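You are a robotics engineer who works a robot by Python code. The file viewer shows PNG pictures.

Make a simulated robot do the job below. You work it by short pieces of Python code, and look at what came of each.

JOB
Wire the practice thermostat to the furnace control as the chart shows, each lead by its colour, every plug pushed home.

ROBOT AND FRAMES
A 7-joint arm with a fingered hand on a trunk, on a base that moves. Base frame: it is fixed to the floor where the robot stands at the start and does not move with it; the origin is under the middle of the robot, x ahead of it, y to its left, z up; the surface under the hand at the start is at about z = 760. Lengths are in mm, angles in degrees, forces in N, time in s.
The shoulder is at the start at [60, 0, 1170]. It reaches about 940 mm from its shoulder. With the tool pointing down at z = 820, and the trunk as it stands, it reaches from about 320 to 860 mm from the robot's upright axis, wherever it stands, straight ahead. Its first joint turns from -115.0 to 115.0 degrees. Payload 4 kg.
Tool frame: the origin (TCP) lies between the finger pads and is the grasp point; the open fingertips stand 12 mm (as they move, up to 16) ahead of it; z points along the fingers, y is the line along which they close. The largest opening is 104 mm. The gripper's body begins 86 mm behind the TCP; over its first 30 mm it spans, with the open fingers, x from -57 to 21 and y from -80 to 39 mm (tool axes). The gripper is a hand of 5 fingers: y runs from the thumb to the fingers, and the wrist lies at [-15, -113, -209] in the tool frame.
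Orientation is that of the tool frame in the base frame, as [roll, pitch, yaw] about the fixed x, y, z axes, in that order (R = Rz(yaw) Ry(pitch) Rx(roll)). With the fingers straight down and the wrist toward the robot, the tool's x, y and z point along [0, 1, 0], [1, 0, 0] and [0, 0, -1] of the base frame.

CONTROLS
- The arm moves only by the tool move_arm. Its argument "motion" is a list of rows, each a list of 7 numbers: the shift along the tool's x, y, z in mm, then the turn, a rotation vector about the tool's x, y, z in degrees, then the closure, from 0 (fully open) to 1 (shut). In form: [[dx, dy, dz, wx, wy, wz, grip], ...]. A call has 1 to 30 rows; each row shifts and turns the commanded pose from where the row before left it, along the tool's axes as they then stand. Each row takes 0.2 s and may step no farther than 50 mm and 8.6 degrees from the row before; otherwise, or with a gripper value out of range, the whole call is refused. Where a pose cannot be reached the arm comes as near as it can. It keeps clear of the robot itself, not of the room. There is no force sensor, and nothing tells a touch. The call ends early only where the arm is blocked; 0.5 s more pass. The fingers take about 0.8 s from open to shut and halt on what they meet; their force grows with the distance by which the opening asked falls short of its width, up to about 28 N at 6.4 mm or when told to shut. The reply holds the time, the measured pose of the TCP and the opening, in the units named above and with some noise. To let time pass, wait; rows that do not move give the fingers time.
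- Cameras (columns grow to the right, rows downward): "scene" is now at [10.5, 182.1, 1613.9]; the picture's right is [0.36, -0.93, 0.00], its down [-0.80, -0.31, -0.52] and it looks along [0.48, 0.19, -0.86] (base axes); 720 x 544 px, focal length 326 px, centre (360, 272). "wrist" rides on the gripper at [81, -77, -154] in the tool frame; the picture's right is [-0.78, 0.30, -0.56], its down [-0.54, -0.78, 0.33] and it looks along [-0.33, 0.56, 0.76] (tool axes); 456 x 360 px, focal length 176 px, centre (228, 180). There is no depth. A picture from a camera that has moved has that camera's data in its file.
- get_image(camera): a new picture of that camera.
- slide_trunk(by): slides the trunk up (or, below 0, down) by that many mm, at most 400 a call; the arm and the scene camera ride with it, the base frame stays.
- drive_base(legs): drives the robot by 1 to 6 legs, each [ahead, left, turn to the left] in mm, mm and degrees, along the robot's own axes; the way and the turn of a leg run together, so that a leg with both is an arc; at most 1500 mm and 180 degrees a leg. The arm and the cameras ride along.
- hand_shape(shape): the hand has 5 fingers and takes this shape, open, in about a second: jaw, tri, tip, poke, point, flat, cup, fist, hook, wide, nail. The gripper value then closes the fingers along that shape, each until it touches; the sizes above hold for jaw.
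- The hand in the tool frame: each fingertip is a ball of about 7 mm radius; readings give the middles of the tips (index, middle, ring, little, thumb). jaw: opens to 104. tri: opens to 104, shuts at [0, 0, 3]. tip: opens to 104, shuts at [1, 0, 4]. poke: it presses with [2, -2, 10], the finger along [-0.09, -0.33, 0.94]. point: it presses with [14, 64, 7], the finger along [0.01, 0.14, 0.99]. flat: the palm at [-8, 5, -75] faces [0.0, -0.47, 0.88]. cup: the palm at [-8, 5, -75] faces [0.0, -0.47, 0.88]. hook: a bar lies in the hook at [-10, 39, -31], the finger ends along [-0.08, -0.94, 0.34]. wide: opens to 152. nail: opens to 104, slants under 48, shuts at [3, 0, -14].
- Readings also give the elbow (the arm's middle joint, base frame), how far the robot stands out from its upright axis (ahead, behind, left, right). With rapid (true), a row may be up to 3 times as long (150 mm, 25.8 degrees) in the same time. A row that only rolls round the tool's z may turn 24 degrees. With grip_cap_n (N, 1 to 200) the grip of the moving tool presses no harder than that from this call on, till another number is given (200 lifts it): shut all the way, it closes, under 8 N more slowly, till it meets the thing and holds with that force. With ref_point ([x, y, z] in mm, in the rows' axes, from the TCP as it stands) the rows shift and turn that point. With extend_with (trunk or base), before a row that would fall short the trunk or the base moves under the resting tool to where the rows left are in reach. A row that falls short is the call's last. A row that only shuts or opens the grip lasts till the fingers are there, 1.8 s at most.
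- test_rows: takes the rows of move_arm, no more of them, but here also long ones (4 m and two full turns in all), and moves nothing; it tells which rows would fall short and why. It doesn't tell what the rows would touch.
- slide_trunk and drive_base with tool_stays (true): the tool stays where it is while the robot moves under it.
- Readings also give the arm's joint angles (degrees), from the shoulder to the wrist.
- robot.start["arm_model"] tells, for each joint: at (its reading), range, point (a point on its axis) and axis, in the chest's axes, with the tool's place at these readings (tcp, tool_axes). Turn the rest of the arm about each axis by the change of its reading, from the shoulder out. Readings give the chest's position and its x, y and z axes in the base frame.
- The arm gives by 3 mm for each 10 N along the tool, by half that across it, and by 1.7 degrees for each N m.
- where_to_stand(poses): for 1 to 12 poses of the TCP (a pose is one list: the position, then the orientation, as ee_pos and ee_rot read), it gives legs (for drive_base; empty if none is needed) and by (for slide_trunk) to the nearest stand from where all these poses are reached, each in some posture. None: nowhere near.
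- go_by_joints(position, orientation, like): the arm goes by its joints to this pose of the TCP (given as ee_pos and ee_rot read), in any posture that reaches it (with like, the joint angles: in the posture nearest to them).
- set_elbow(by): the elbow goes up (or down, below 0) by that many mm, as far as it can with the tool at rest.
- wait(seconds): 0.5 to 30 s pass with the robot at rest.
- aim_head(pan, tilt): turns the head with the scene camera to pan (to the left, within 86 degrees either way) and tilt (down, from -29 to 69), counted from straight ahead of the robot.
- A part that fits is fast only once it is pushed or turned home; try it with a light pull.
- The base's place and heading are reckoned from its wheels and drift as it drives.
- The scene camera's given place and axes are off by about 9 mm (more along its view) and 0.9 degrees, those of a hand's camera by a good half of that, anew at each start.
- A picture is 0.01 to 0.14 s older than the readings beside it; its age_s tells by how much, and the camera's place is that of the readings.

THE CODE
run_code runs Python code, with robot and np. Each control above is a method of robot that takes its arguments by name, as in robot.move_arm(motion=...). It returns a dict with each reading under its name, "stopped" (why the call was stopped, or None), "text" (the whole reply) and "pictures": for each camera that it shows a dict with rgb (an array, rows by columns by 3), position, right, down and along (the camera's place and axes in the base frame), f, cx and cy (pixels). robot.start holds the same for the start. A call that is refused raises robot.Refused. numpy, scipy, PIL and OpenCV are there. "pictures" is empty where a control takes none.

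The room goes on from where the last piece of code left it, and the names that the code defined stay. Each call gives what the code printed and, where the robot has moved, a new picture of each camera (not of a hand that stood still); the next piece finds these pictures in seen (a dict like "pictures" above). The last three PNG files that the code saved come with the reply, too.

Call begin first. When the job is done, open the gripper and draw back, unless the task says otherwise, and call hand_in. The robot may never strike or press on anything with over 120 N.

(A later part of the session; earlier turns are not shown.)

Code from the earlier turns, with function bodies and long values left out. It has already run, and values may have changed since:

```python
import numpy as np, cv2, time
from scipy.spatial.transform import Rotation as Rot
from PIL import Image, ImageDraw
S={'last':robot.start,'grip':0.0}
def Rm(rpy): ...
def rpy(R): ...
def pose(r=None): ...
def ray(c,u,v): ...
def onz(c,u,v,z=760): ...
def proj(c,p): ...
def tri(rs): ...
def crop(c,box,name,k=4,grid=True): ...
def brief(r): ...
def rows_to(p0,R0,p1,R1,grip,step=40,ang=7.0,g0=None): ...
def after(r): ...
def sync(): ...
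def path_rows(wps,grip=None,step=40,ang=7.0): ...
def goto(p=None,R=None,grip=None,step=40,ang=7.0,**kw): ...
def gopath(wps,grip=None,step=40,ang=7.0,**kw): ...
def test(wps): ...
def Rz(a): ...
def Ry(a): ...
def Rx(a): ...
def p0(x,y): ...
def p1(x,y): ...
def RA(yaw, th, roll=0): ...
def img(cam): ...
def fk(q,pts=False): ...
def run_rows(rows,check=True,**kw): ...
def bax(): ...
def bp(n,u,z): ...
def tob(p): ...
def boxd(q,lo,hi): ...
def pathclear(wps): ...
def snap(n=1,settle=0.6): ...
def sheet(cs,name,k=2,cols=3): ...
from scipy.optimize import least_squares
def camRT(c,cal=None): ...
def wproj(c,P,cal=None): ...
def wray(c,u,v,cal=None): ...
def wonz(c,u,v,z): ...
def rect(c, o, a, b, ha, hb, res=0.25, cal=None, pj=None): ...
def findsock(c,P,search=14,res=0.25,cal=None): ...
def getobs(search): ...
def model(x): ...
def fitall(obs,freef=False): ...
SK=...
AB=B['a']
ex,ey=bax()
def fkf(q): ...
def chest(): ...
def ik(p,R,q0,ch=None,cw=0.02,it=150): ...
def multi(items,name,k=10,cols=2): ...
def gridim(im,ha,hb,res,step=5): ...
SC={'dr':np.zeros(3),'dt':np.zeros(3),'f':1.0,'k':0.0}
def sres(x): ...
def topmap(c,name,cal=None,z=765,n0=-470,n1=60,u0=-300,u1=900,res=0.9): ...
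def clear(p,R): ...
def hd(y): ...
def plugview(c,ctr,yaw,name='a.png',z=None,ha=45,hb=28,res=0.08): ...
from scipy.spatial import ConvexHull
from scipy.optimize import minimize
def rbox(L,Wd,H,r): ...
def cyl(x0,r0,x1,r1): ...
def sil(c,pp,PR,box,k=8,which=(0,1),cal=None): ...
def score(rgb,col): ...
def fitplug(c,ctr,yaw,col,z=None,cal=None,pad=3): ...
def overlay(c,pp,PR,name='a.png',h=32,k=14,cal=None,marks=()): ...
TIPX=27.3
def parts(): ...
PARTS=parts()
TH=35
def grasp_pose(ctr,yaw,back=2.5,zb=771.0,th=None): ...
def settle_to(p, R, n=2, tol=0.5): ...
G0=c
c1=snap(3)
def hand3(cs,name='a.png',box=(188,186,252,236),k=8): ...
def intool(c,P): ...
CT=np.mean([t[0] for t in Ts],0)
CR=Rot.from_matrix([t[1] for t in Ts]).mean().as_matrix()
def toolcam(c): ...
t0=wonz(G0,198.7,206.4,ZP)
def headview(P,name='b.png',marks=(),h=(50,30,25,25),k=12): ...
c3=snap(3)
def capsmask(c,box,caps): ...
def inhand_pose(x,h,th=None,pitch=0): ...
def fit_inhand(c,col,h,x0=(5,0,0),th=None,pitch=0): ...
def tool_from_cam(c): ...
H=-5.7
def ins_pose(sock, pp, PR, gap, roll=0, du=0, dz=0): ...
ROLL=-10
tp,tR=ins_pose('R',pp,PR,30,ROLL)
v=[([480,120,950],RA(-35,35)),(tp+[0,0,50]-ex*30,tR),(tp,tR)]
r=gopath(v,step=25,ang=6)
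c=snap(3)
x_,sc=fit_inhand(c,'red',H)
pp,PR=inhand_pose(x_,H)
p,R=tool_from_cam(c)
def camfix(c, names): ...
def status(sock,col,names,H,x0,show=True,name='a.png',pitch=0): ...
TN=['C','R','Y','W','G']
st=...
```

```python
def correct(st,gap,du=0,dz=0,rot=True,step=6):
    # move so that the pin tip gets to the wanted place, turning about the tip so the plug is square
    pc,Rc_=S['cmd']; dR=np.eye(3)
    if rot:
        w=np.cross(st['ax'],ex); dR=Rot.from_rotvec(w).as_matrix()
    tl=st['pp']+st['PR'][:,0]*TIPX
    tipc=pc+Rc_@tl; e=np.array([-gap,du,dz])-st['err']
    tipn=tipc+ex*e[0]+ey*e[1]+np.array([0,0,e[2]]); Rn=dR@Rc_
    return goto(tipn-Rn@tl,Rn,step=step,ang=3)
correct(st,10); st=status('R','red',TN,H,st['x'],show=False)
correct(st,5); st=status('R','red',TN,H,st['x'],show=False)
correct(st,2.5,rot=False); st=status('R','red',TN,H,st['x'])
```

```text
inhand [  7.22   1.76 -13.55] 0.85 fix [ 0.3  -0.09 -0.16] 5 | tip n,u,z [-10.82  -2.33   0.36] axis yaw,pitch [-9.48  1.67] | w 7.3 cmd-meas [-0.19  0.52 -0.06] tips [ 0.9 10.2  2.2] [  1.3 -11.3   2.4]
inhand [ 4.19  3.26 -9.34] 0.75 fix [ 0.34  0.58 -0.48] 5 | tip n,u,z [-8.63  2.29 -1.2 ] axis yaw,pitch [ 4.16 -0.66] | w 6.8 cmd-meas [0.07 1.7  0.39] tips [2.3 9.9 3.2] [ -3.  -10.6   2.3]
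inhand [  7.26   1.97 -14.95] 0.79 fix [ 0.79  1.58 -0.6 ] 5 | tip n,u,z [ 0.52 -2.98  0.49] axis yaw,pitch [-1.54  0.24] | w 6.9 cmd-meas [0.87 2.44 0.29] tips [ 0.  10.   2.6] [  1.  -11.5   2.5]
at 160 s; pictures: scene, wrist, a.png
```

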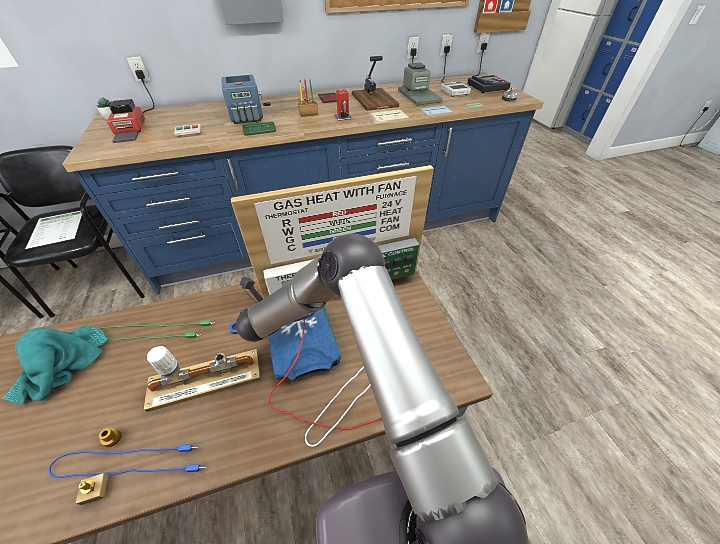

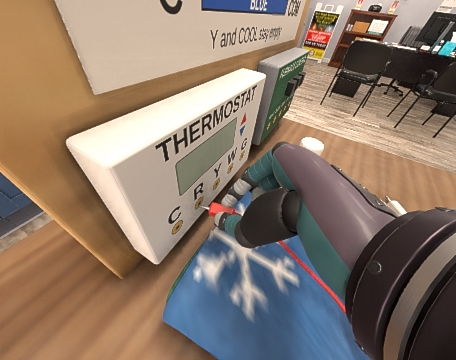

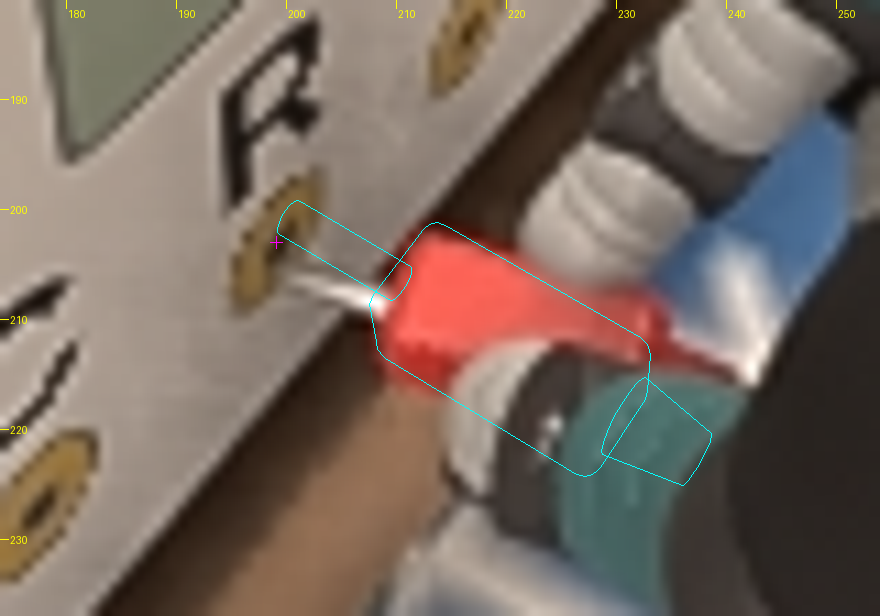

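```python
r=goto(S['cmd'][0]-ex*14,step=7)
pp,PR=inhand_pose([6.5,0.3,0],H)
tp,tR=ins_pose('R',pp,PR,14,ROLL); r=goto(tp,tR,step=8,ang=4)
def score(rgb,col):
    f=rgb.astype(np.float32); R_,G_,B_=f[...,0],f[...,1],f[...,2]; I=f.mean(-1)+40
    if col=='red': return np.clip(((R_-G_)+1.1*np.minimum(B_-G_,0))/I*150,15,65)
    if col=='blue': return np.clip((B_-R_)/I*150,0,60)
    if col=='green': return np.clip((G_-0.5*(R_+B_)-np.maximum(R_-G_,0))/I*150,0,35)
    return B_
def handview(c,x,h,name='a.png',pitch=0,res=0.06,th=None):
    # picture laid onto the plug's level in the grasp frame: right = toward the pin, up = toward the thumb side
    tc=toolcam(c); Rg=RA(0,TH if th is None else th).T; o=Rg@np.array([12,0,h]); a=Rg[:,0]; b=-Rg[:,1]; ha,hb=33,16
    im=Image.fromarray(rect(tc,o,a,b,ha,hb,res)); d=ImageDraw.Draw(im); Rc,t=camRT(tc); nz=Rg[:,2]
    for s in range(-20,45,5): X=(s-12+ha)/res; d.line([X,0,X,10],fill=(255,255,0)); d.text((X+2,10),str(s),fill=(255,255,0))
    for s in range(-15,16,5): Y=(hb-s)/res; d.line([0,Y,10,Y],fill=(255,255,0)); d.text((12,Y-5),str(s),fill=(255,255,0))
    pp,PR=inhand_pose(x,h,th,pitch)
    for P_ in PARTS:
        Q=pp+P_@PR.T; Q=t+(Q-t)*(((o-t)@nz)/((Q-t)@nz))[:,None]
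        uv=np.c_[((Q-o)@a+ha)/res,((Q-o)@b+hb)/res]; hv=uv[ConvexHull(uv).vertices]; d.line([tuple(q) for q in hv]+[tuple(hv[0])],fill=(0,255,255))
    if name: im.save(name)
    return im
c=snap(3); out=[]
for c_ in (G0,st['c'],c):
    x_,sc=fit_inhand(c_,'red',H,(6,0,0)); print(x_,sc); out.append(np.array(handview(c_,x_,H,None,res=0.08)))
Image.fromarray(np.vstack(out)).save('a.png')
```

```text
[ 5.25 -0.39  6.74] 0.9280354185991733
[ 7.55  0.27 -0.87] 0.8311814499546999
[ 7.22  0.65 -4.21] 0.9331933410838058
at 163 s; pictures: scene, wrist, a.png
```

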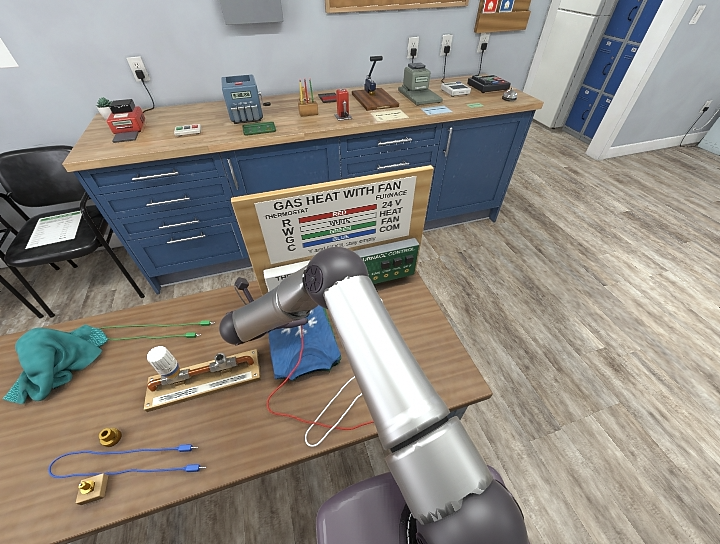

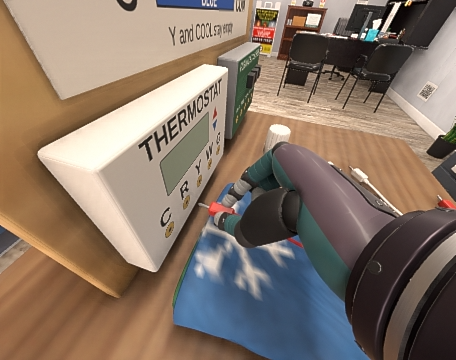

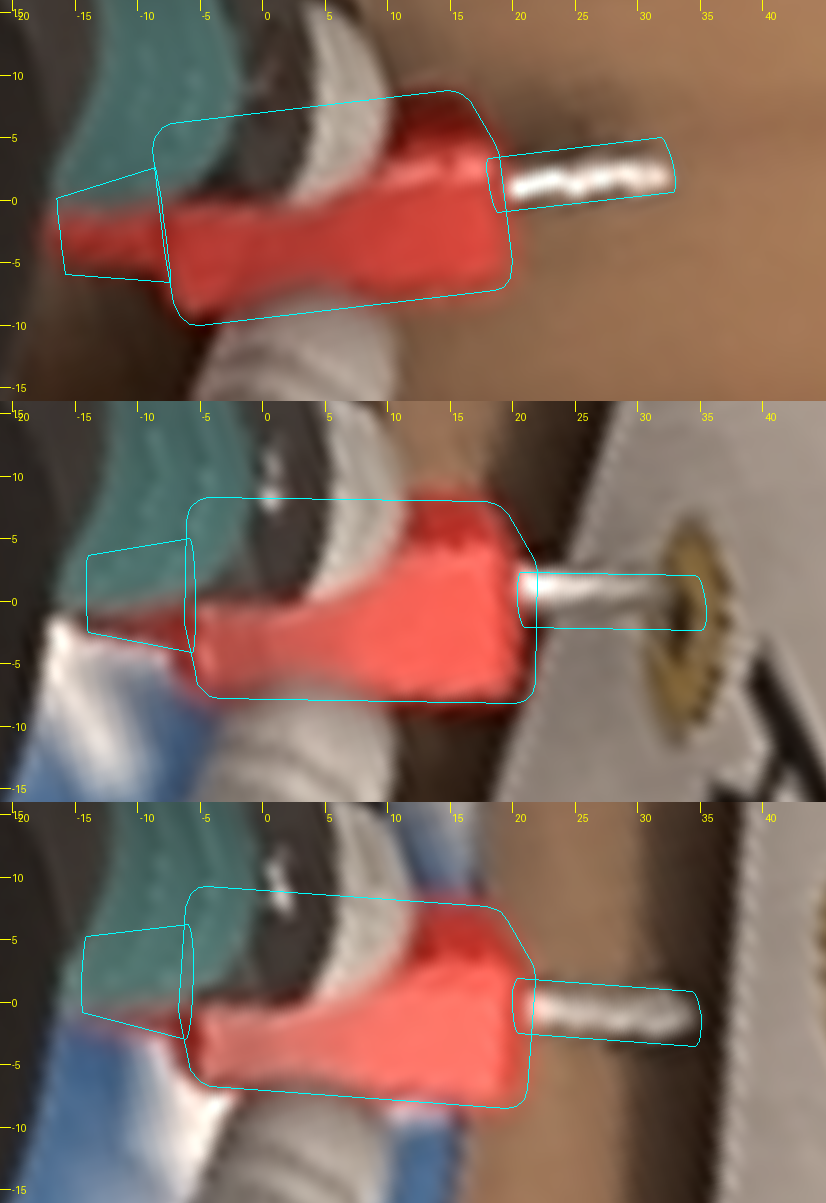

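```python
def status(sock,col,names,H,x0,show=True,name='a.png',pitch=0,fixed=False):
    c=snap(3,0.5)
    if fixed: x_,sc=np.array(x0,float),0
    else: x_,sc=fit_inhand(c,col,H,x0,pitch=pitch)
    pp,PR=inhand_pose(x_,H,pitch=pitch)
    d,ob=camfix(c,names); p,R=tool_from_cam(c)
    tip=p+d+R@(pp+PR[:,0]*TIPX); e=tip-SK[sock]; ax=R@PR[:,0]
    err=np.array([e@ex,e@ey,e[2]]); q=S['cmd'][0]-p
    print('inhand',x_,round(sc,2),'fix',d,len(ob),'| tip n,u,z',err,'axis',np.degrees([ax@ey,ax[2]]),'| w',S['last']['width'],'cmd-meas',np.array([q@ex,q@ey,q[2]]))
    im=handview(c,x_,H,None,pitch=pitch,res=0.08)
    tc=toolcam(c); Rg=RA(0,TH).T; o=Rg@np.array([12,0,H]); Rc,t=camRT(tc); Q=R.T@(SK[sock]-d-p); Q=t+(Q-t)*((o-t)@Rg[:,2])/((Q-t)@Rg[:,2])
    X=((Q-o)@Rg[:,0]+33)/0.08; Y=(-(Q-o)@Rg[:,1]+16)/0.08; dd=ImageDraw.Draw(im); dd.line([X-7,Y,X+7,Y],fill=(255,0,255)); dd.line([X,Y-7,X,Y+7],fill=(255,0,255))
    if show: im.save(name)
    return dict(c=c,x=x_,pp=pp,PR=PR,err=err,d=d,p=p,R=R,ax=ax,im=np.array(im))
def stack(sts,name='a.png'): Image.fromarray(np.vstack([s['im'] for s in sts])).save(name)
s1=status('R','red',TN,H,x_,show=False)
correct(s1,7); s2=status('R','red',TN,H,s1['x'],show=False)
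assert abs(s2['x'][2]-s1['x'][2])<4
correct(s2,3,rot=False); st=status('R','red',TN,H,s2['x'],show=False); stack([s2,st])
```

```text
inhand [ 7.22  0.65 -4.21] 0.93 fix [ 0.52  1.45 -1.32] 5 | tip n,u,z [-13.28  -2.94  -0.33] axis [-4.01  0.69] | w 7.1 cmd-meas [ 0.6   2.75 -0.73]
inhand [5.39 0.81 9.21] 0.87 fix [ 1.57  1.12 -1.05] 4 | tip n,u,z [-9.91  6.18 -0.85] axis [12.83 -2.51] | w 7.0 cmd-meas [ 1.95  2.21 -0.82]
Traceback (most recent call last):
  File "code39", line 19, in <module>
    assert abs(s2['x'][2]-s1['x'][2])<4
           ^^^^^^^^^^^^^^^^^^^^^^^^^^^^
AssertionError
at 165 s; pictures: scene, wrist
```

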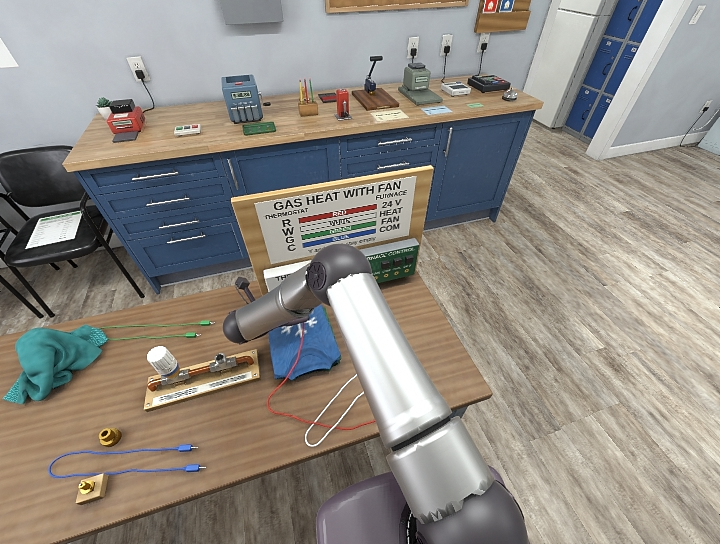

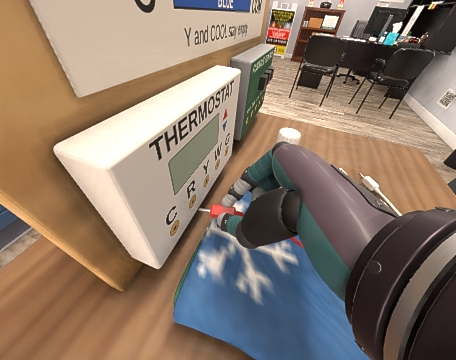

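```python
s3=status('R','red',TN,H,s2['x'],show=False); stack([s1,s2,s3]); print(s1['c']['tips'],s2['c']['tips'],s3['c']['tips'])
```

```text
inhand [5.36 0.74 9.3 ] 0.88 fix [ 1.57  1.12 -1.05] 4 | tip n,u,z [-10.04   6.16  -0.85] axis [12.91 -2.53] | w 7.1 cmd-meas [ 2.05  2.2  -0.82]
[[  0.   10.    2.6]
 [ -8.4  -2.4 -59.1]
 [-26.6  -4.6 -64.9]
 [-37.   -5.  -70.4]
 [  1.4 -10.5   2.8]] [[  0.   10.    2.6]
 [ -8.4  -2.4 -59.1]
 [-26.6  -4.6 -64.9]
 [-37.   -5.  -70.4]
 [ -1.7 -11.3   2.3]] [[  0.   10.    2.6]
 [ -8.4  -2.4 -59.1]
 [-26.6  -4.6 -64.9]
 [-37.   -5.  -70.4]
 [ -1.7 -11.3   2.3]]
at 165 s; pictures: scene, wrist, a.png
```

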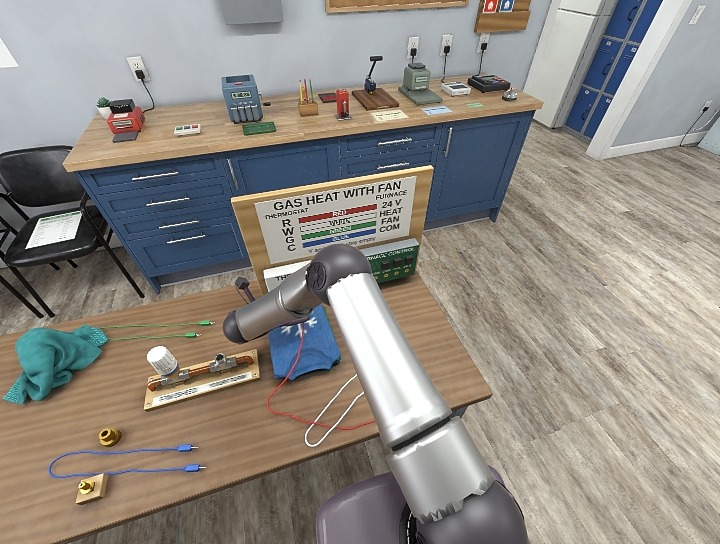

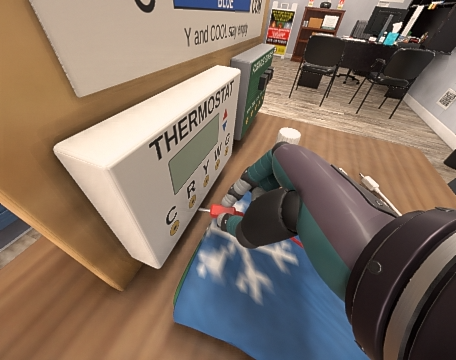

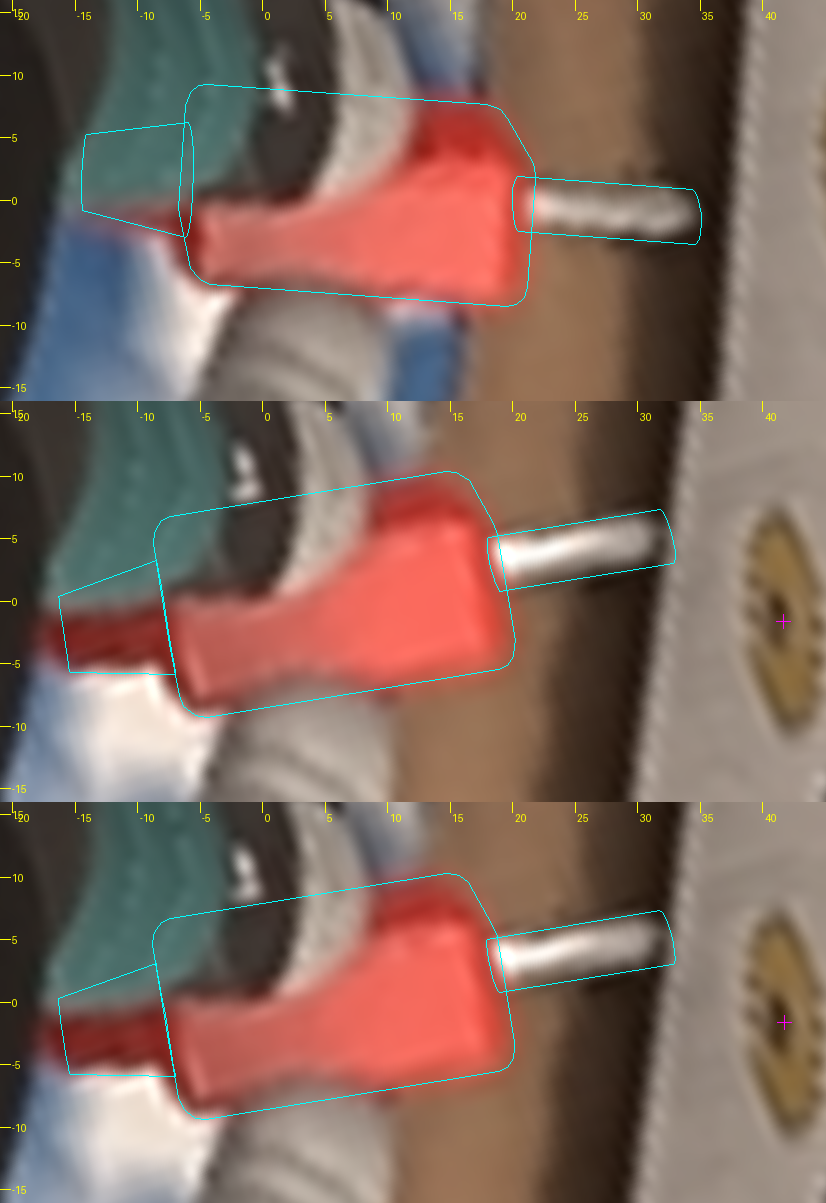

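```python
def ih(col='red',x0=(6,0,2),tag=''):
    c=snap(2,0.5); x_,sc=fit_inhand(c,col,H,x0); print(tag,'t',S['last']['time_s'],x_,round(sc,2),'w',S['last']['width'],c['tips'][0],c['tips'][4]); return x_
def mv(n=0,u=0,z=0,step=5,**kw): return goto(S['cmd'][0]+ex*n+ey*u+np.array([0,0,z]),step=step,**kw)
mv(-10); ih(tag='back10')
for i in range(2): run_rows([[0,0,0,0,0,0,1.0]]*3); ih(tag='still')
mv(5); ih(tag='fwd5')
mv(-5); ih(tag='back5')
mv(u=5); ih(tag='left5')
mv(u=-5); ih(tag='right5')
mv(z=5); ih(tag='up5')
mv(z=-5); ih(tag='down5')
robot.wait(seconds=3); ih(tag='wait3');
```

```text
back10 t 166.9 [  7.83   0.5  -10.13] 0.88 w 7.3 [ 0.  10.   2.6] [  3.6 -11.6   3.4]
still t 168.4 [ 7.25  0.62 -5.35] 0.93 w 7.3 [ 0.  10.   2.6] [  1.8 -10.7   3.1]
still t 169.6 [ 6.54  0.75 -0.94] 0.94 w 7.5 [ 0.  10.   2.6] [  0.8 -10.4   3.1]
fwd5 t 170.8 [ 4.41  1.06 12.29] 0.88 w 7.4 [ 0.  10.   2.6] [ -2.4 -11.    2.3]
back5 t 172.0 [ 5.08  0.91 10.67] 0.88 w 7.4 [ 0.  10.   2.6] [ -1.9 -11.1   2.3]
left5 t 173.4 [  8.74   0.02 -13.07] 0.94 w 7.5 [ 0.  10.   2.6] [  4.5 -11.    2.7]
right5 t 174.7 [ 3.44  1.44 19.05] 0.91 w 7.0 [ 0.  10.   2.6] [-4.5 -9.5  2.7]
up5 t 176.1 [  8.43   0.46 -10.21] 0.91 w 7.0 [ 0.  10.   2.6] [  3.3 -11.2   3. ]
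down5 t 177.4 [ 7.17  0.64 -2.26] 0.87 w 7.0 [ 0.  10.   2.6] [  0.  -11.5   3. ]
wait3 t 181.0 [ 7.09  0.76 -0.89] 0.92 w 7.0 [ 0.  10.   2.6] [  0.8 -10.9   2.8]
at 181 s; pictures: scene, wrist
```

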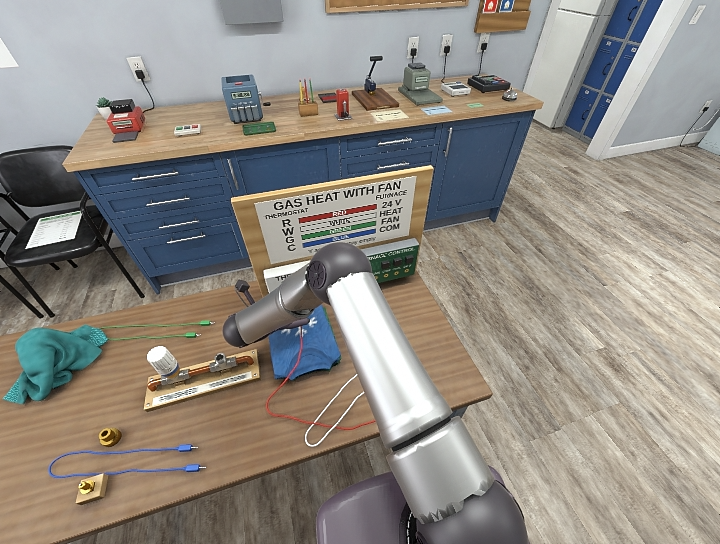

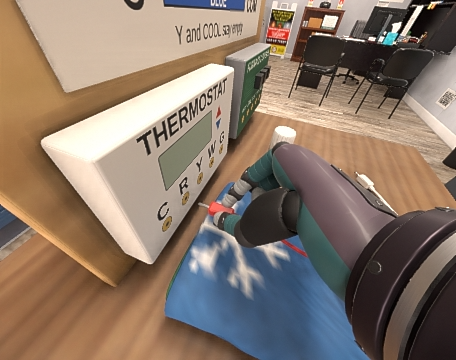

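```python
run_rows([[0,0,0,0,0,0,1.0]],grip_cap_n=12); ih(tag='cap12')
mv(5); ih(tag='fwd5')
mv(-5); ih(tag='back5')
mv(u=5); ih(tag='left5')
mv(u=-5); ih(tag='right5')
mv(z=5); ih(tag='up5')
mv(z=-5); ih(tag='down5')
for i in range(3): ih(tag='wait')
```

```text
cap12 t 182.9 [6.97 0.83 4.08] 0.91 w 8.1 [2.6 9.6 3.6] [  0.6 -12.2   2.3]
fwd5 t 184.3 [ 7.4   0.69 -0.17] 0.95 w 9.6 [ 1.7 10.7  3.1] [  1.8 -11.7   2.6]
back5 t 185.4 [7.38 0.75 0.36] 0.96 w 9.6 [ 1.7 10.7  3.1] [  1.8 -11.7   2.6]
left5 t 186.7 [ 7.14  0.54 -2.95] 0.97 w 9.5 [ 1.2 10.6  2.7] [  1.8 -11.7   2.6]
right5 t 187.7 [ 6.86  0.7  -1.6 ] 0.92 w 9.5 [ 1.2 10.6  2.7] [  1.1 -12.1   3. ]
up5 t 188.9 [ 6.79  0.6  -1.8 ] 0.92 w 9.5 [ 1.2 10.6  2.7] [  1.1 -12.1   3. ]
down5 t 190.2 [5.9  0.82 2.18] 0.91 w 9.6 [ 1.2 10.6  2.7] [  0.2 -12.4   3.5]
wait t 190.7 [5.87 0.83 2.15] 0.91 w 9.6 [ 1.2 10.6  2.7] [  0.2 -12.4   3.5]
wait t 191.2 [5.87 0.82 2.16] 0.91 w 9.6 [ 1.2 10.6  2.7] [  0.2 -12.4   3.5]
wait t 191.7 [6.99 0.48 2.99] 0.88 w 9.8 [ 1.2 10.6  2.7] [  0.6 -13.2   3.2]
at 192 s; pictures: scene, wrist
```

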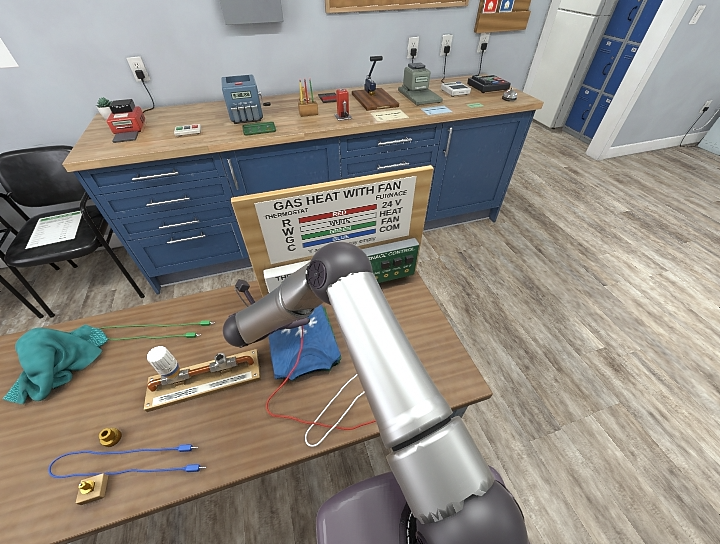

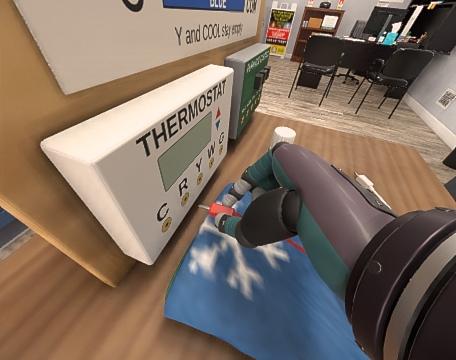

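```python
run_rows([[0,0,0,0,0,0,1.0]],grip_cap_n=7); ih(tag='cap7')
mv(5); ih(tag='fwd5')
mv(-5); ih(tag='back5')
mv(u=5); ih(tag='left5')
mv(u=-5); ih(tag='right5')
mv(z=5); ih(tag='up5')
mv(z=-5); x_=ih(tag='down5')
st=status('R','red',TN,H,x_)
```

```text
cap7 t 193.0 [6.46 0.45 1.6 ] 0.92 w 8.0 [ 0.4 12.7  4.3] [  0.2 -11.7   3. ]
fwd5 t 194.1 [6.75 0.34 2.67] 0.91 w 7.9 [ 0.4 12.7  4.3] [  0.2 -11.7   3. ]
back5 t 195.2 [6.79 0.37 3.24] 0.92 w 7.7 [ 0.4 12.7  4.3] [  0.2 -11.7   3. ]
left5 t 196.5 [6.96 0.26 1.18] 0.92 w 7.7 [ 0.4 12.7  4.3] [  1.2 -12.3   2.8]
right5 t 197.7 [7.   0.28 1.79] 0.92 w 7.7 [ 0.4 12.7  4.3] [  1.2 -12.3   2.8]
up5 t 198.7 [6.99 0.28 1.32] 0.92 w 7.7 [ 0.4 12.7  4.3] [  1.2 -12.3   2.8]
down5 t 199.9 [6.98 0.33 1.61] 0.92 w 7.7 [ 0.4 12.7  4.3] [  1.2 -12.3   2.8]
inhand [6.99 0.34 1.69] 0.92 fix [0.96 0.21 0.34] 5 | tip n,u,z [-16.7    2.27  -0.46] axis [ 5.56 -1.19] | w 7.7 cmd-meas [0.24 1.5  0.87]
at 200 s; pictures: scene, wrist, a.png
```

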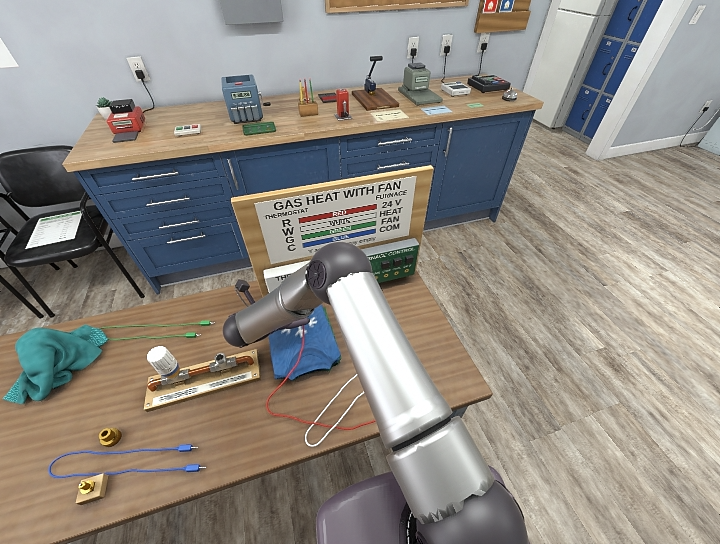

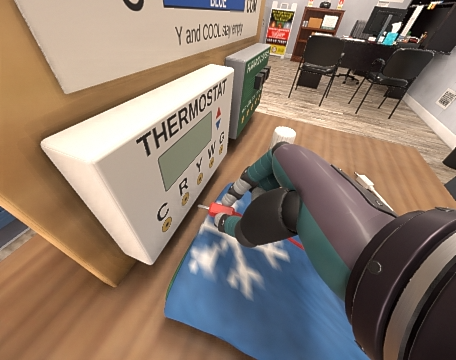

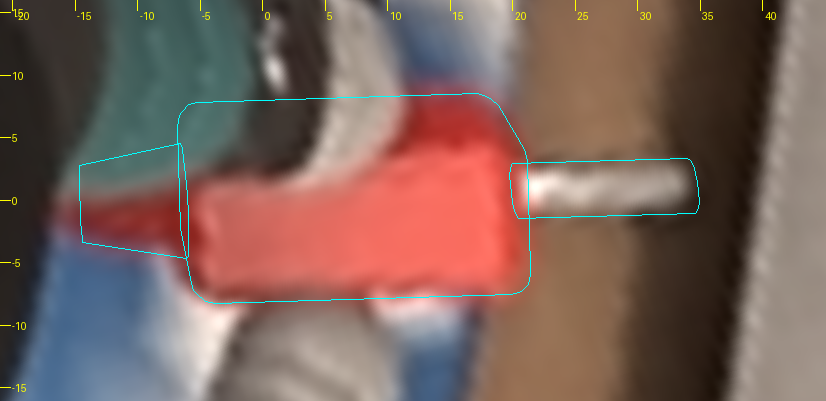

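```python
correct(st,7); s1=status('R','red',TN,H,st['x'],show=False)
assert abs(s1['x'][2]-st['x'][2])<4
correct(s1,3,rot=False); s2=status('R','red',TN,H,s1['x'],show=False)
assert abs(s2['x'][2]-s1['x'][2])<4
correct(s2,0.5,rot=False); st=status('R','red',TN,H,s2['x'],show=False); stack([s2,st])
```

```text
inhand [6.96 0.23 0.55] 0.9 fix [ 0.6   0.51 -0.3 ] 4 | tip n,u,z [-7.54 -0.51 -0.09] axis [-0.94  0.29] | w 7.7 cmd-meas [0.43 1.8  0.49]
inhand [7.13 0.23 0.84] 0.92 fix [ 0.55 -0.42 -0.07] 3 | tip n,u,z [-2.93 -0.28 -0.04] axis [-0.56  0.13] | w 7.7 cmd-meas [0.36 1.35 0.67]
inhand [7.33 0.14 1.22] 0.92 fix [ 0.48  0.32 -0.4 ] 3 | tip n,u,z [-0.31 -0.05 -0.01] axis [-0.28  0.11] | w 7.7 cmd-meas [0.38 2.19 0.36]
at 204 s; pictures: scene, wrist, a.png
```

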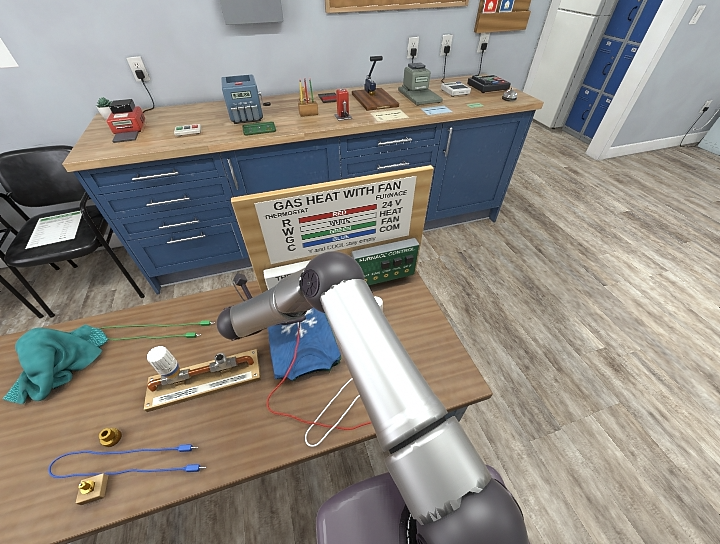

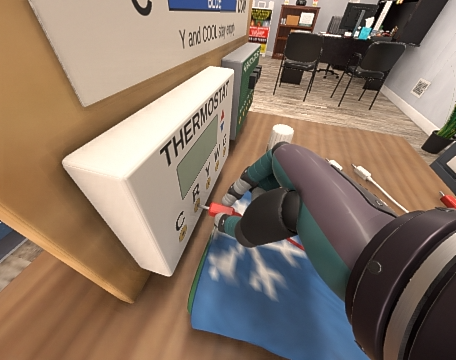

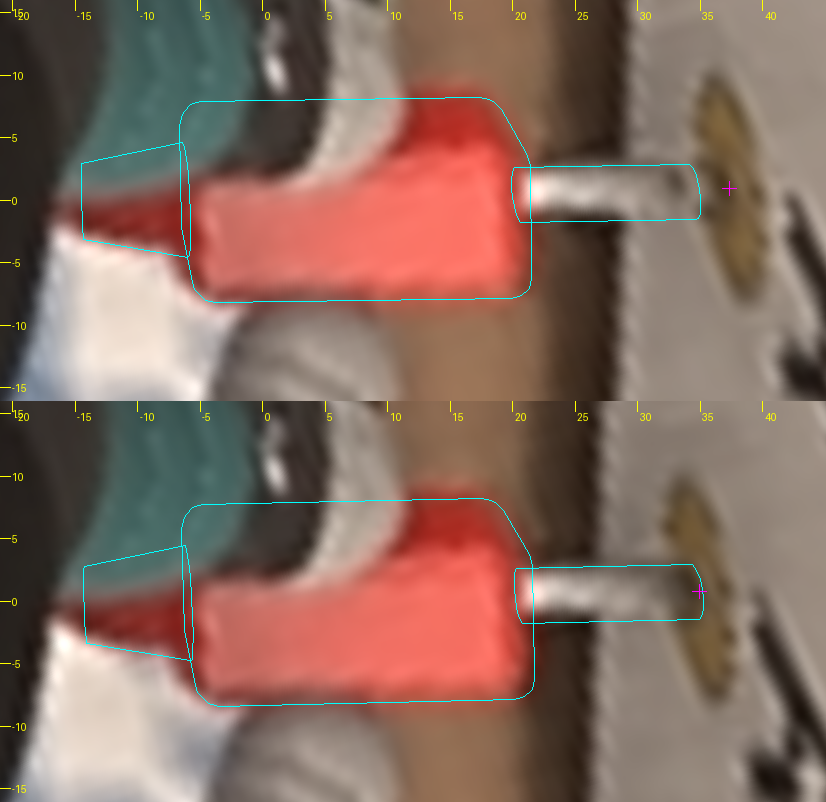

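```python
mv(3,step=1.5); s1=status('R','red',TN,H,st['x'],show=False)
sts=[s1]
if s1['err'][0]>1.5 and abs(s1['x'][2]-st['x'][2])<5:
    mv(3,step=1.5); s2=status('R','red',TN,H,s1['x'],show=False); sts.append(s2)
stack(sts)
```

```text
inhand [ 6.35 -0.08  1.69] 0.92 fix [-0.42  0.41 -0.98] 3 | tip n,u,z [ 0.18 -0.18 -0.09] axis [ 0.19 -0.07] | w 7.7 cmd-meas [ 1.02  2.53 -0.2 ]
at 205 s; pictures: scene, wrist, a.png
```

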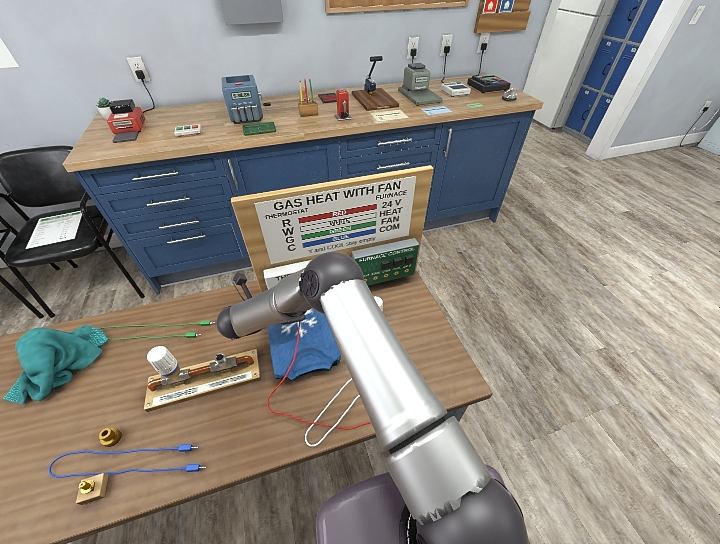

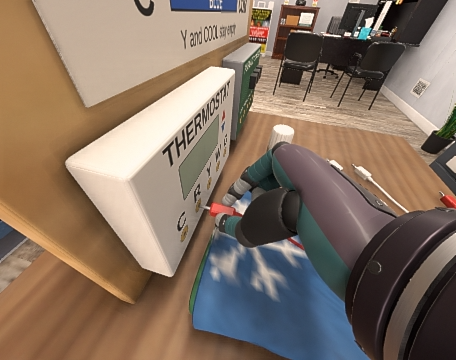

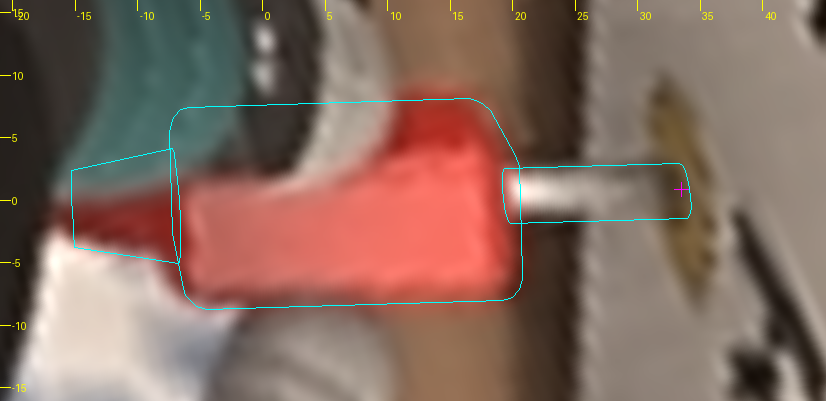

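```python
def raydir(st):
    t=camRT(st['c'])[1]-(st['p']+st['R']@(st['pp']+st['PR'][:,0]*TIPX)); v=np.array([t@ey,t[2]]); return v/np.linalg.norm(v)
def attempt(sock,col,names,st,dl,side=0,push=4.5,back=4):
    mv(-back,step=3); s0=status(sock,col,names,H,st['x'],show=False)
    rd=raydir(s0); off=rd*dl+np.array([rd[1],-rd[0]])*side
    correct(s0,1.5,off[0],off[1],rot=False,step=3); s1=status(sock,col,names,H,s0['x'],show=False)
    if np.linalg.norm(s1['err'][1:]-off)>0.5:
        correct(s1,1.5,off[0],off[1],rot=False,step=3); s1=status(sock,col,names,H,s1['x'],show=False)
    mv(push-1.5-s1['err'][0],step=1.5); s2=status(sock,col,names,H,s1['x'],show=False)
    print('== try',dl,side,'depth',round(s2['err'][0],2)); return s2
sts=[]; st=s1
for dl in (-1.5,-3,1.5):
    st=attempt('R','red',TN,st,dl); sts.append(st)
    if st['err'][0]>1.6: break
stack(sts)
```

```text
inhand [ 7.95  0.05 -1.07] 0.93 fix [ 0.96  0.03 -0.49] 3 | tip n,u,z [ 0.5  -0.33  0.64] axis [-2.43  0.57] | w 8.7 cmd-meas [-0.38  1.   -0.13]
inhand [ 6.99  0.47 -1.73] 0.97 fix [ 0.68 -0.02 -0.59] 4 | tip n,u,z [-2.62 -0.51 -1.4 ] axis [-3.13  0.64] | w 10.5 cmd-meas [-0.52  0.73 -0.11]
inhand [5.86 0.54 0.45] 0.96 fix [ 0.55 -1.19 -0.11] 3 | tip n,u,z [-0.52 -0.58 -0.73] axis [-1.02  0.14] | w 10.8 cmd-meas [ 1.64  0.75 -0.57]
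== try -1.5 0 depth -0.52
inhand [ 6.63  0.55 -1.13] 0.97 fix [ 0.95  0.28 -0.21] 4 | tip n,u,z [-1.92 -0.95 -1.29] axis [-2.58  0.53] | w 10.8 cmd-meas [0.37 1.79 0.1 ]
inhand [ 6.42  0.6  -0.39] 0.94 fix [-0.27  0.08 -0.94] 3 | tip n,u,z [-2.01 -1.49 -2.12] axis [-1.8   0.35] | w 10.9 cmd-meas [-0.56  1.92 -1.08]
inhand [5.01 0.   3.66] 0.93 fix [ 0.17  0.41 -0.37] 3 | tip n,u,z [-0.14  0.79 -2.34] axis [ 2.09 -0.37] | w 10.8 cmd-meas [ 1.62  1.22 -0.53]
== try -3 0 depth -0.14
inhand [6.29 0.3  0.06] 0.94 fix [1.74 1.02 0.22] 3 | tip n,u,z [-1.91 -0.95 -1.95] axis [-1.39  0.34] | w 10.9 cmd-meas [ 2.33  1.99 -0.03]
inhand [ 6.44  0.23 -0.05] 0.94 fix [ 1.12  0.56 -0.64] 3 | tip n,u,z [-0.62  0.21  0.54] axis [-1.5   0.34] | w 10.9 cmd-meas [ 0.92  2.13 -0.2 ]
inhand [ 6.29  0.29 -0.26] 0.94 fix [ 0.1   0.51 -0.29] 3 | tip n,u,z [-1.78  0.57  0.33] axis [-1.76  0.36] | w 10.9 cmd-meas [0.03 2.42 1.06]
inhand [ 6.7   0.15 -0.07] 0.92 fix [ 0.64  0.91 -0.5 ] 3 | tip n,u,z [3.1  0.22 1.13] axis [-1.64  0.45] | w 10.9 cmd-meas [0.92 3.   0.13]
== try 1.5 0 depth 3.1
at 219 s; pictures: scene, wrist, a.png
```

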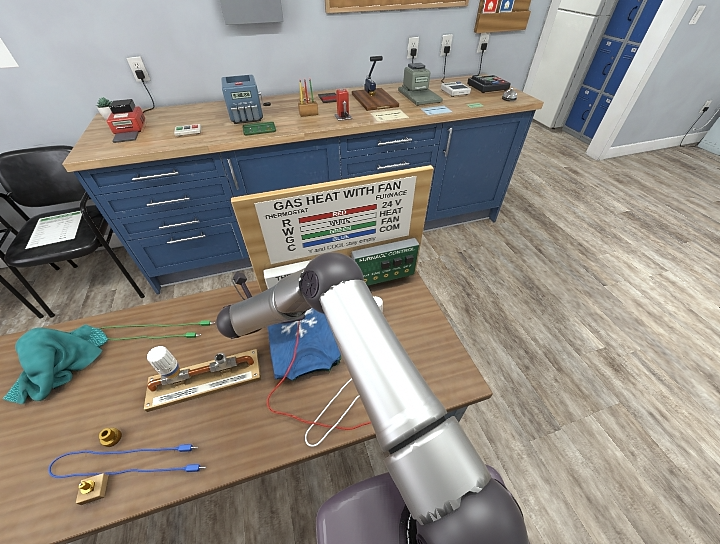

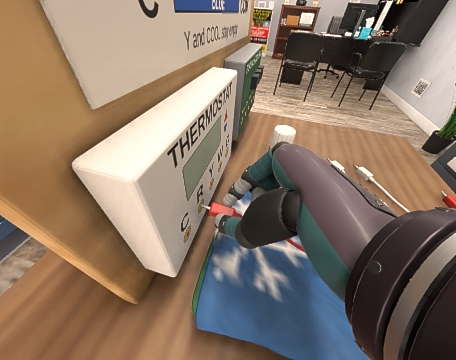

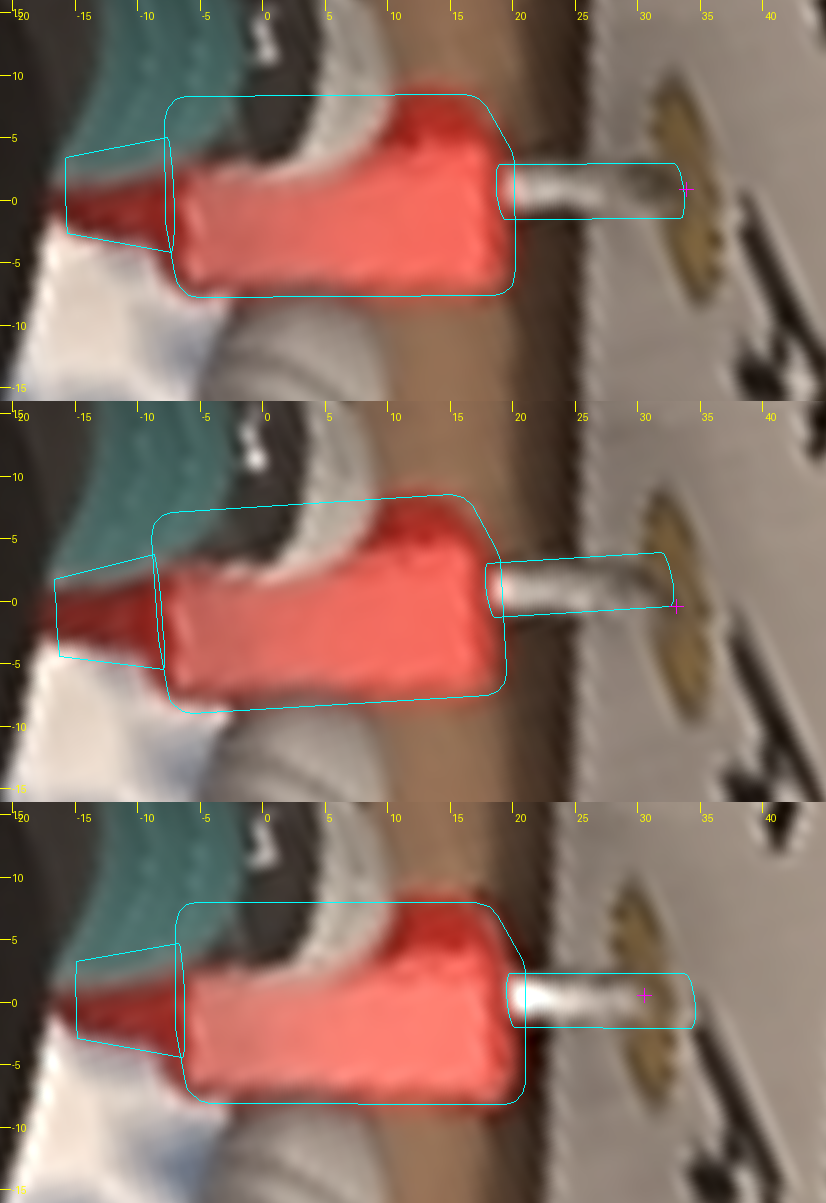

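```python
sts=[]
for i in range(3):
    d0=st['err'][0]; mv(3,step=1.5); st=status('R','red',TN,H,st['x'],show=False); sts.append(st)
    if st['err'][0]-d0<1.2: break
stack(sts)
```

```text
inhand [5.83 0.21 1.16] 0.93 fix [ 0.83  0.24 -0.38] 3 | tip n,u,z [4.08 0.12 1.37] axis [-0.32  0.04] | w 10.9 cmd-meas [ 2.19  3.14 -0.22]
at 220 s; pictures: scene, wrist, a.png
```

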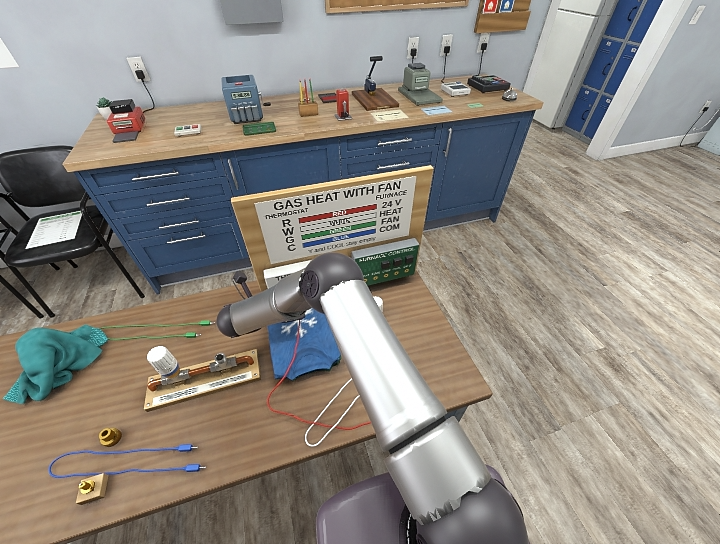

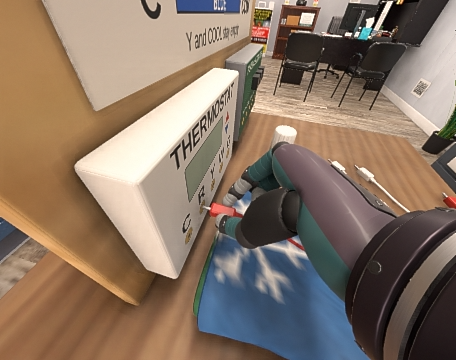

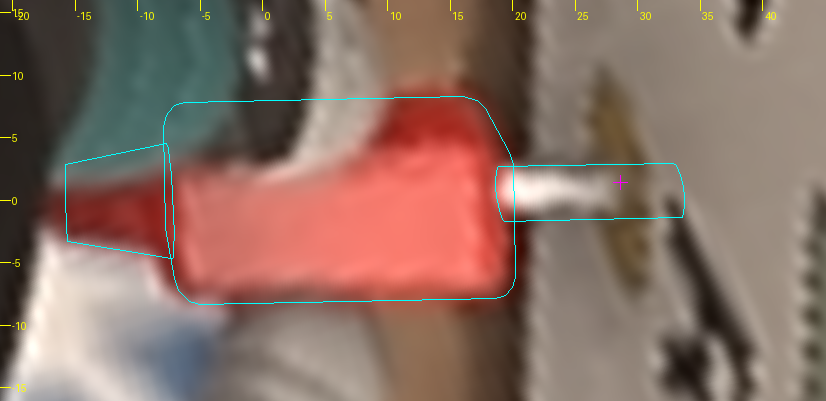

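```python
run_rows([[0,0,0,0,0,0,1.0]],grip_cap_n=16)
sts=[]
for i in range(3):
    d0=st['err'][0]; mv(3,step=1.5); st=status('R','red',TN,H,st['x'],show=False); sts.append(st)
    if (i>0 and st['err'][0]-d0<1.0) or abs(st['x'][2])>10: break
stack(sts)
```

```text
inhand [ 5.82 -0.26  1.77] 0.93 fix [ 0.83  0.33 -0.81] 3 | tip n,u,z [6.69 0.31 1.35] axis [ 0.38 -0.09] | w 8.7 cmd-meas [ 2.56  2.91 -0.61]
inhand [ 4.9  -0.45  2.09] 0.93 fix [ 1.32  1.85 -0.19] 2 | tip n,u,z [7.82 1.11 2.92] axis [ 0.53 -0.12] | w 8.7 cmd-meas [ 4.16  3.46 -1.55]
inhand [ 4.59 -0.39  0.94] 0.9 fix [-0.24  0.25 -0.47] 2 | tip n,u,z [ 9.47 -0.07  1.18] axis [-0.57  0.03] | w 8.1 cmd-meas [ 3.47  2.79 -0.03]
at 225 s; pictures: scene, wrist, a.png
```

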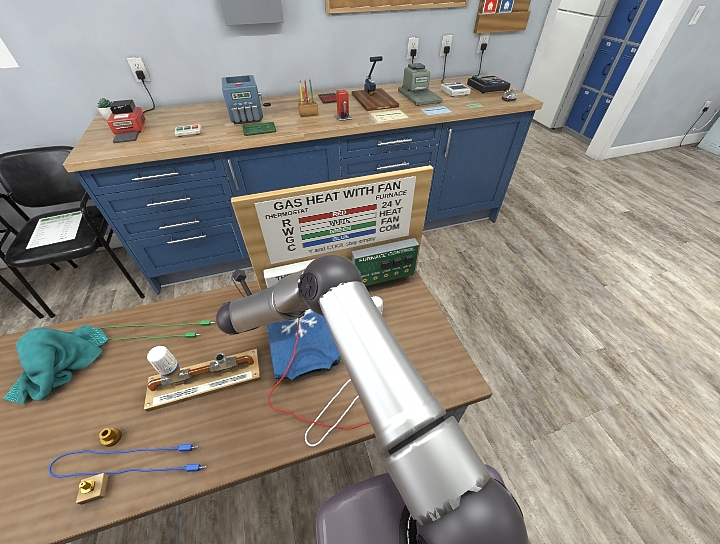

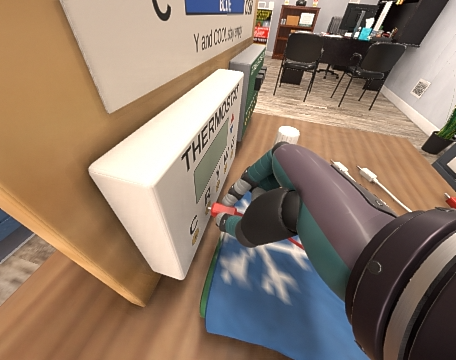

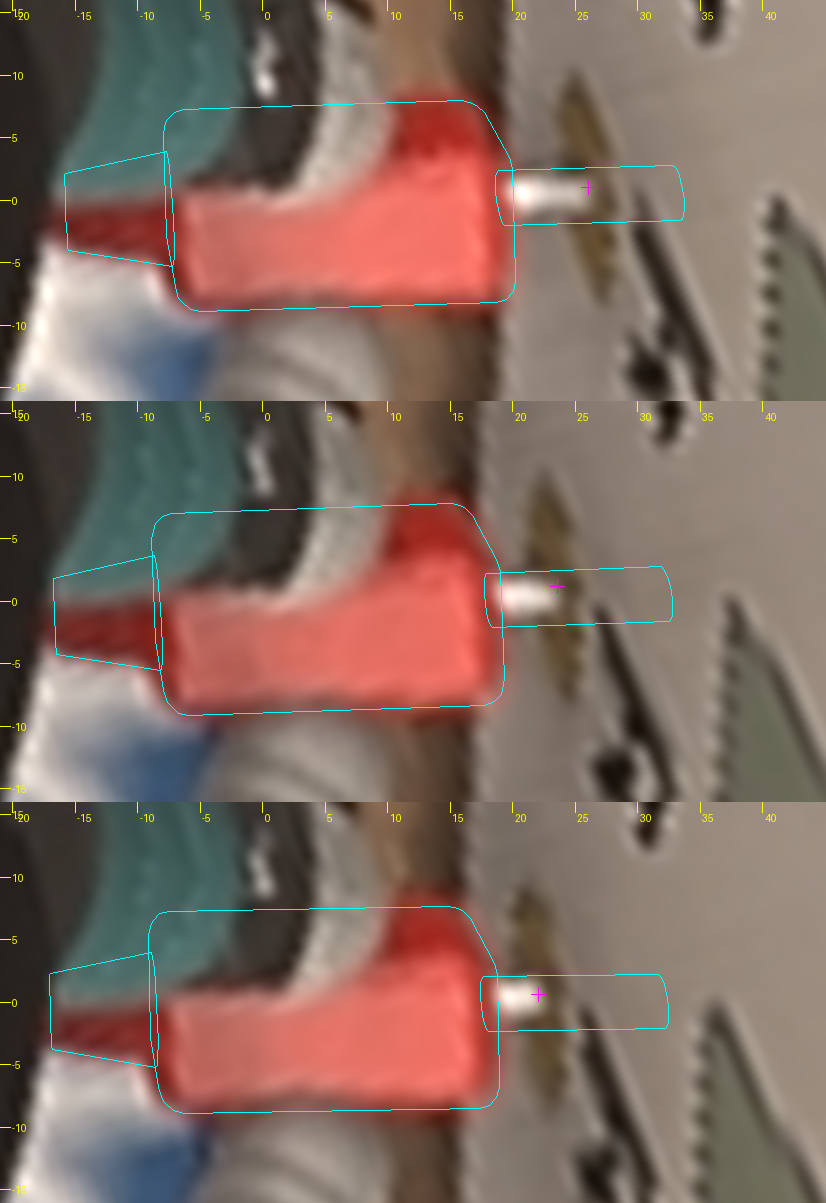

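```python
run_rows([[0,0,0,0,0,0,1.0]],grip_cap_n=24)
sts=[]
for i in range(3):
    d0=st['err'][0]; mv(2.5,step=1.3); st=status('R','red',TN,H,st['x'],show=False); sts.append(st)
    if (i>0 and st['err'][0]-d0<0.5) or abs(st['x'][2])>10: break
stack(sts)
```

```text
inhand [ 4.95 -0.48  2.4 ] 0.95 fix [1.2  0.4  0.19] 1 | tip n,u,z [12.79  1.    1.88] axis [ 0.93 -0.26] | w 8.0 cmd-meas [ 4.46  2.3  -0.2 ]
inhand [ 4.48 -0.63  2.3 ] 0.96 fix [0. 0. 0.] 0 | tip n,u,z [11.23  1.11  2.18] axis [ 0.84 -0.29] | w 8.2 cmd-meas [ 6.8   1.76 -0.67]
at 228 s; pictures: scene, wrist, a.png
```

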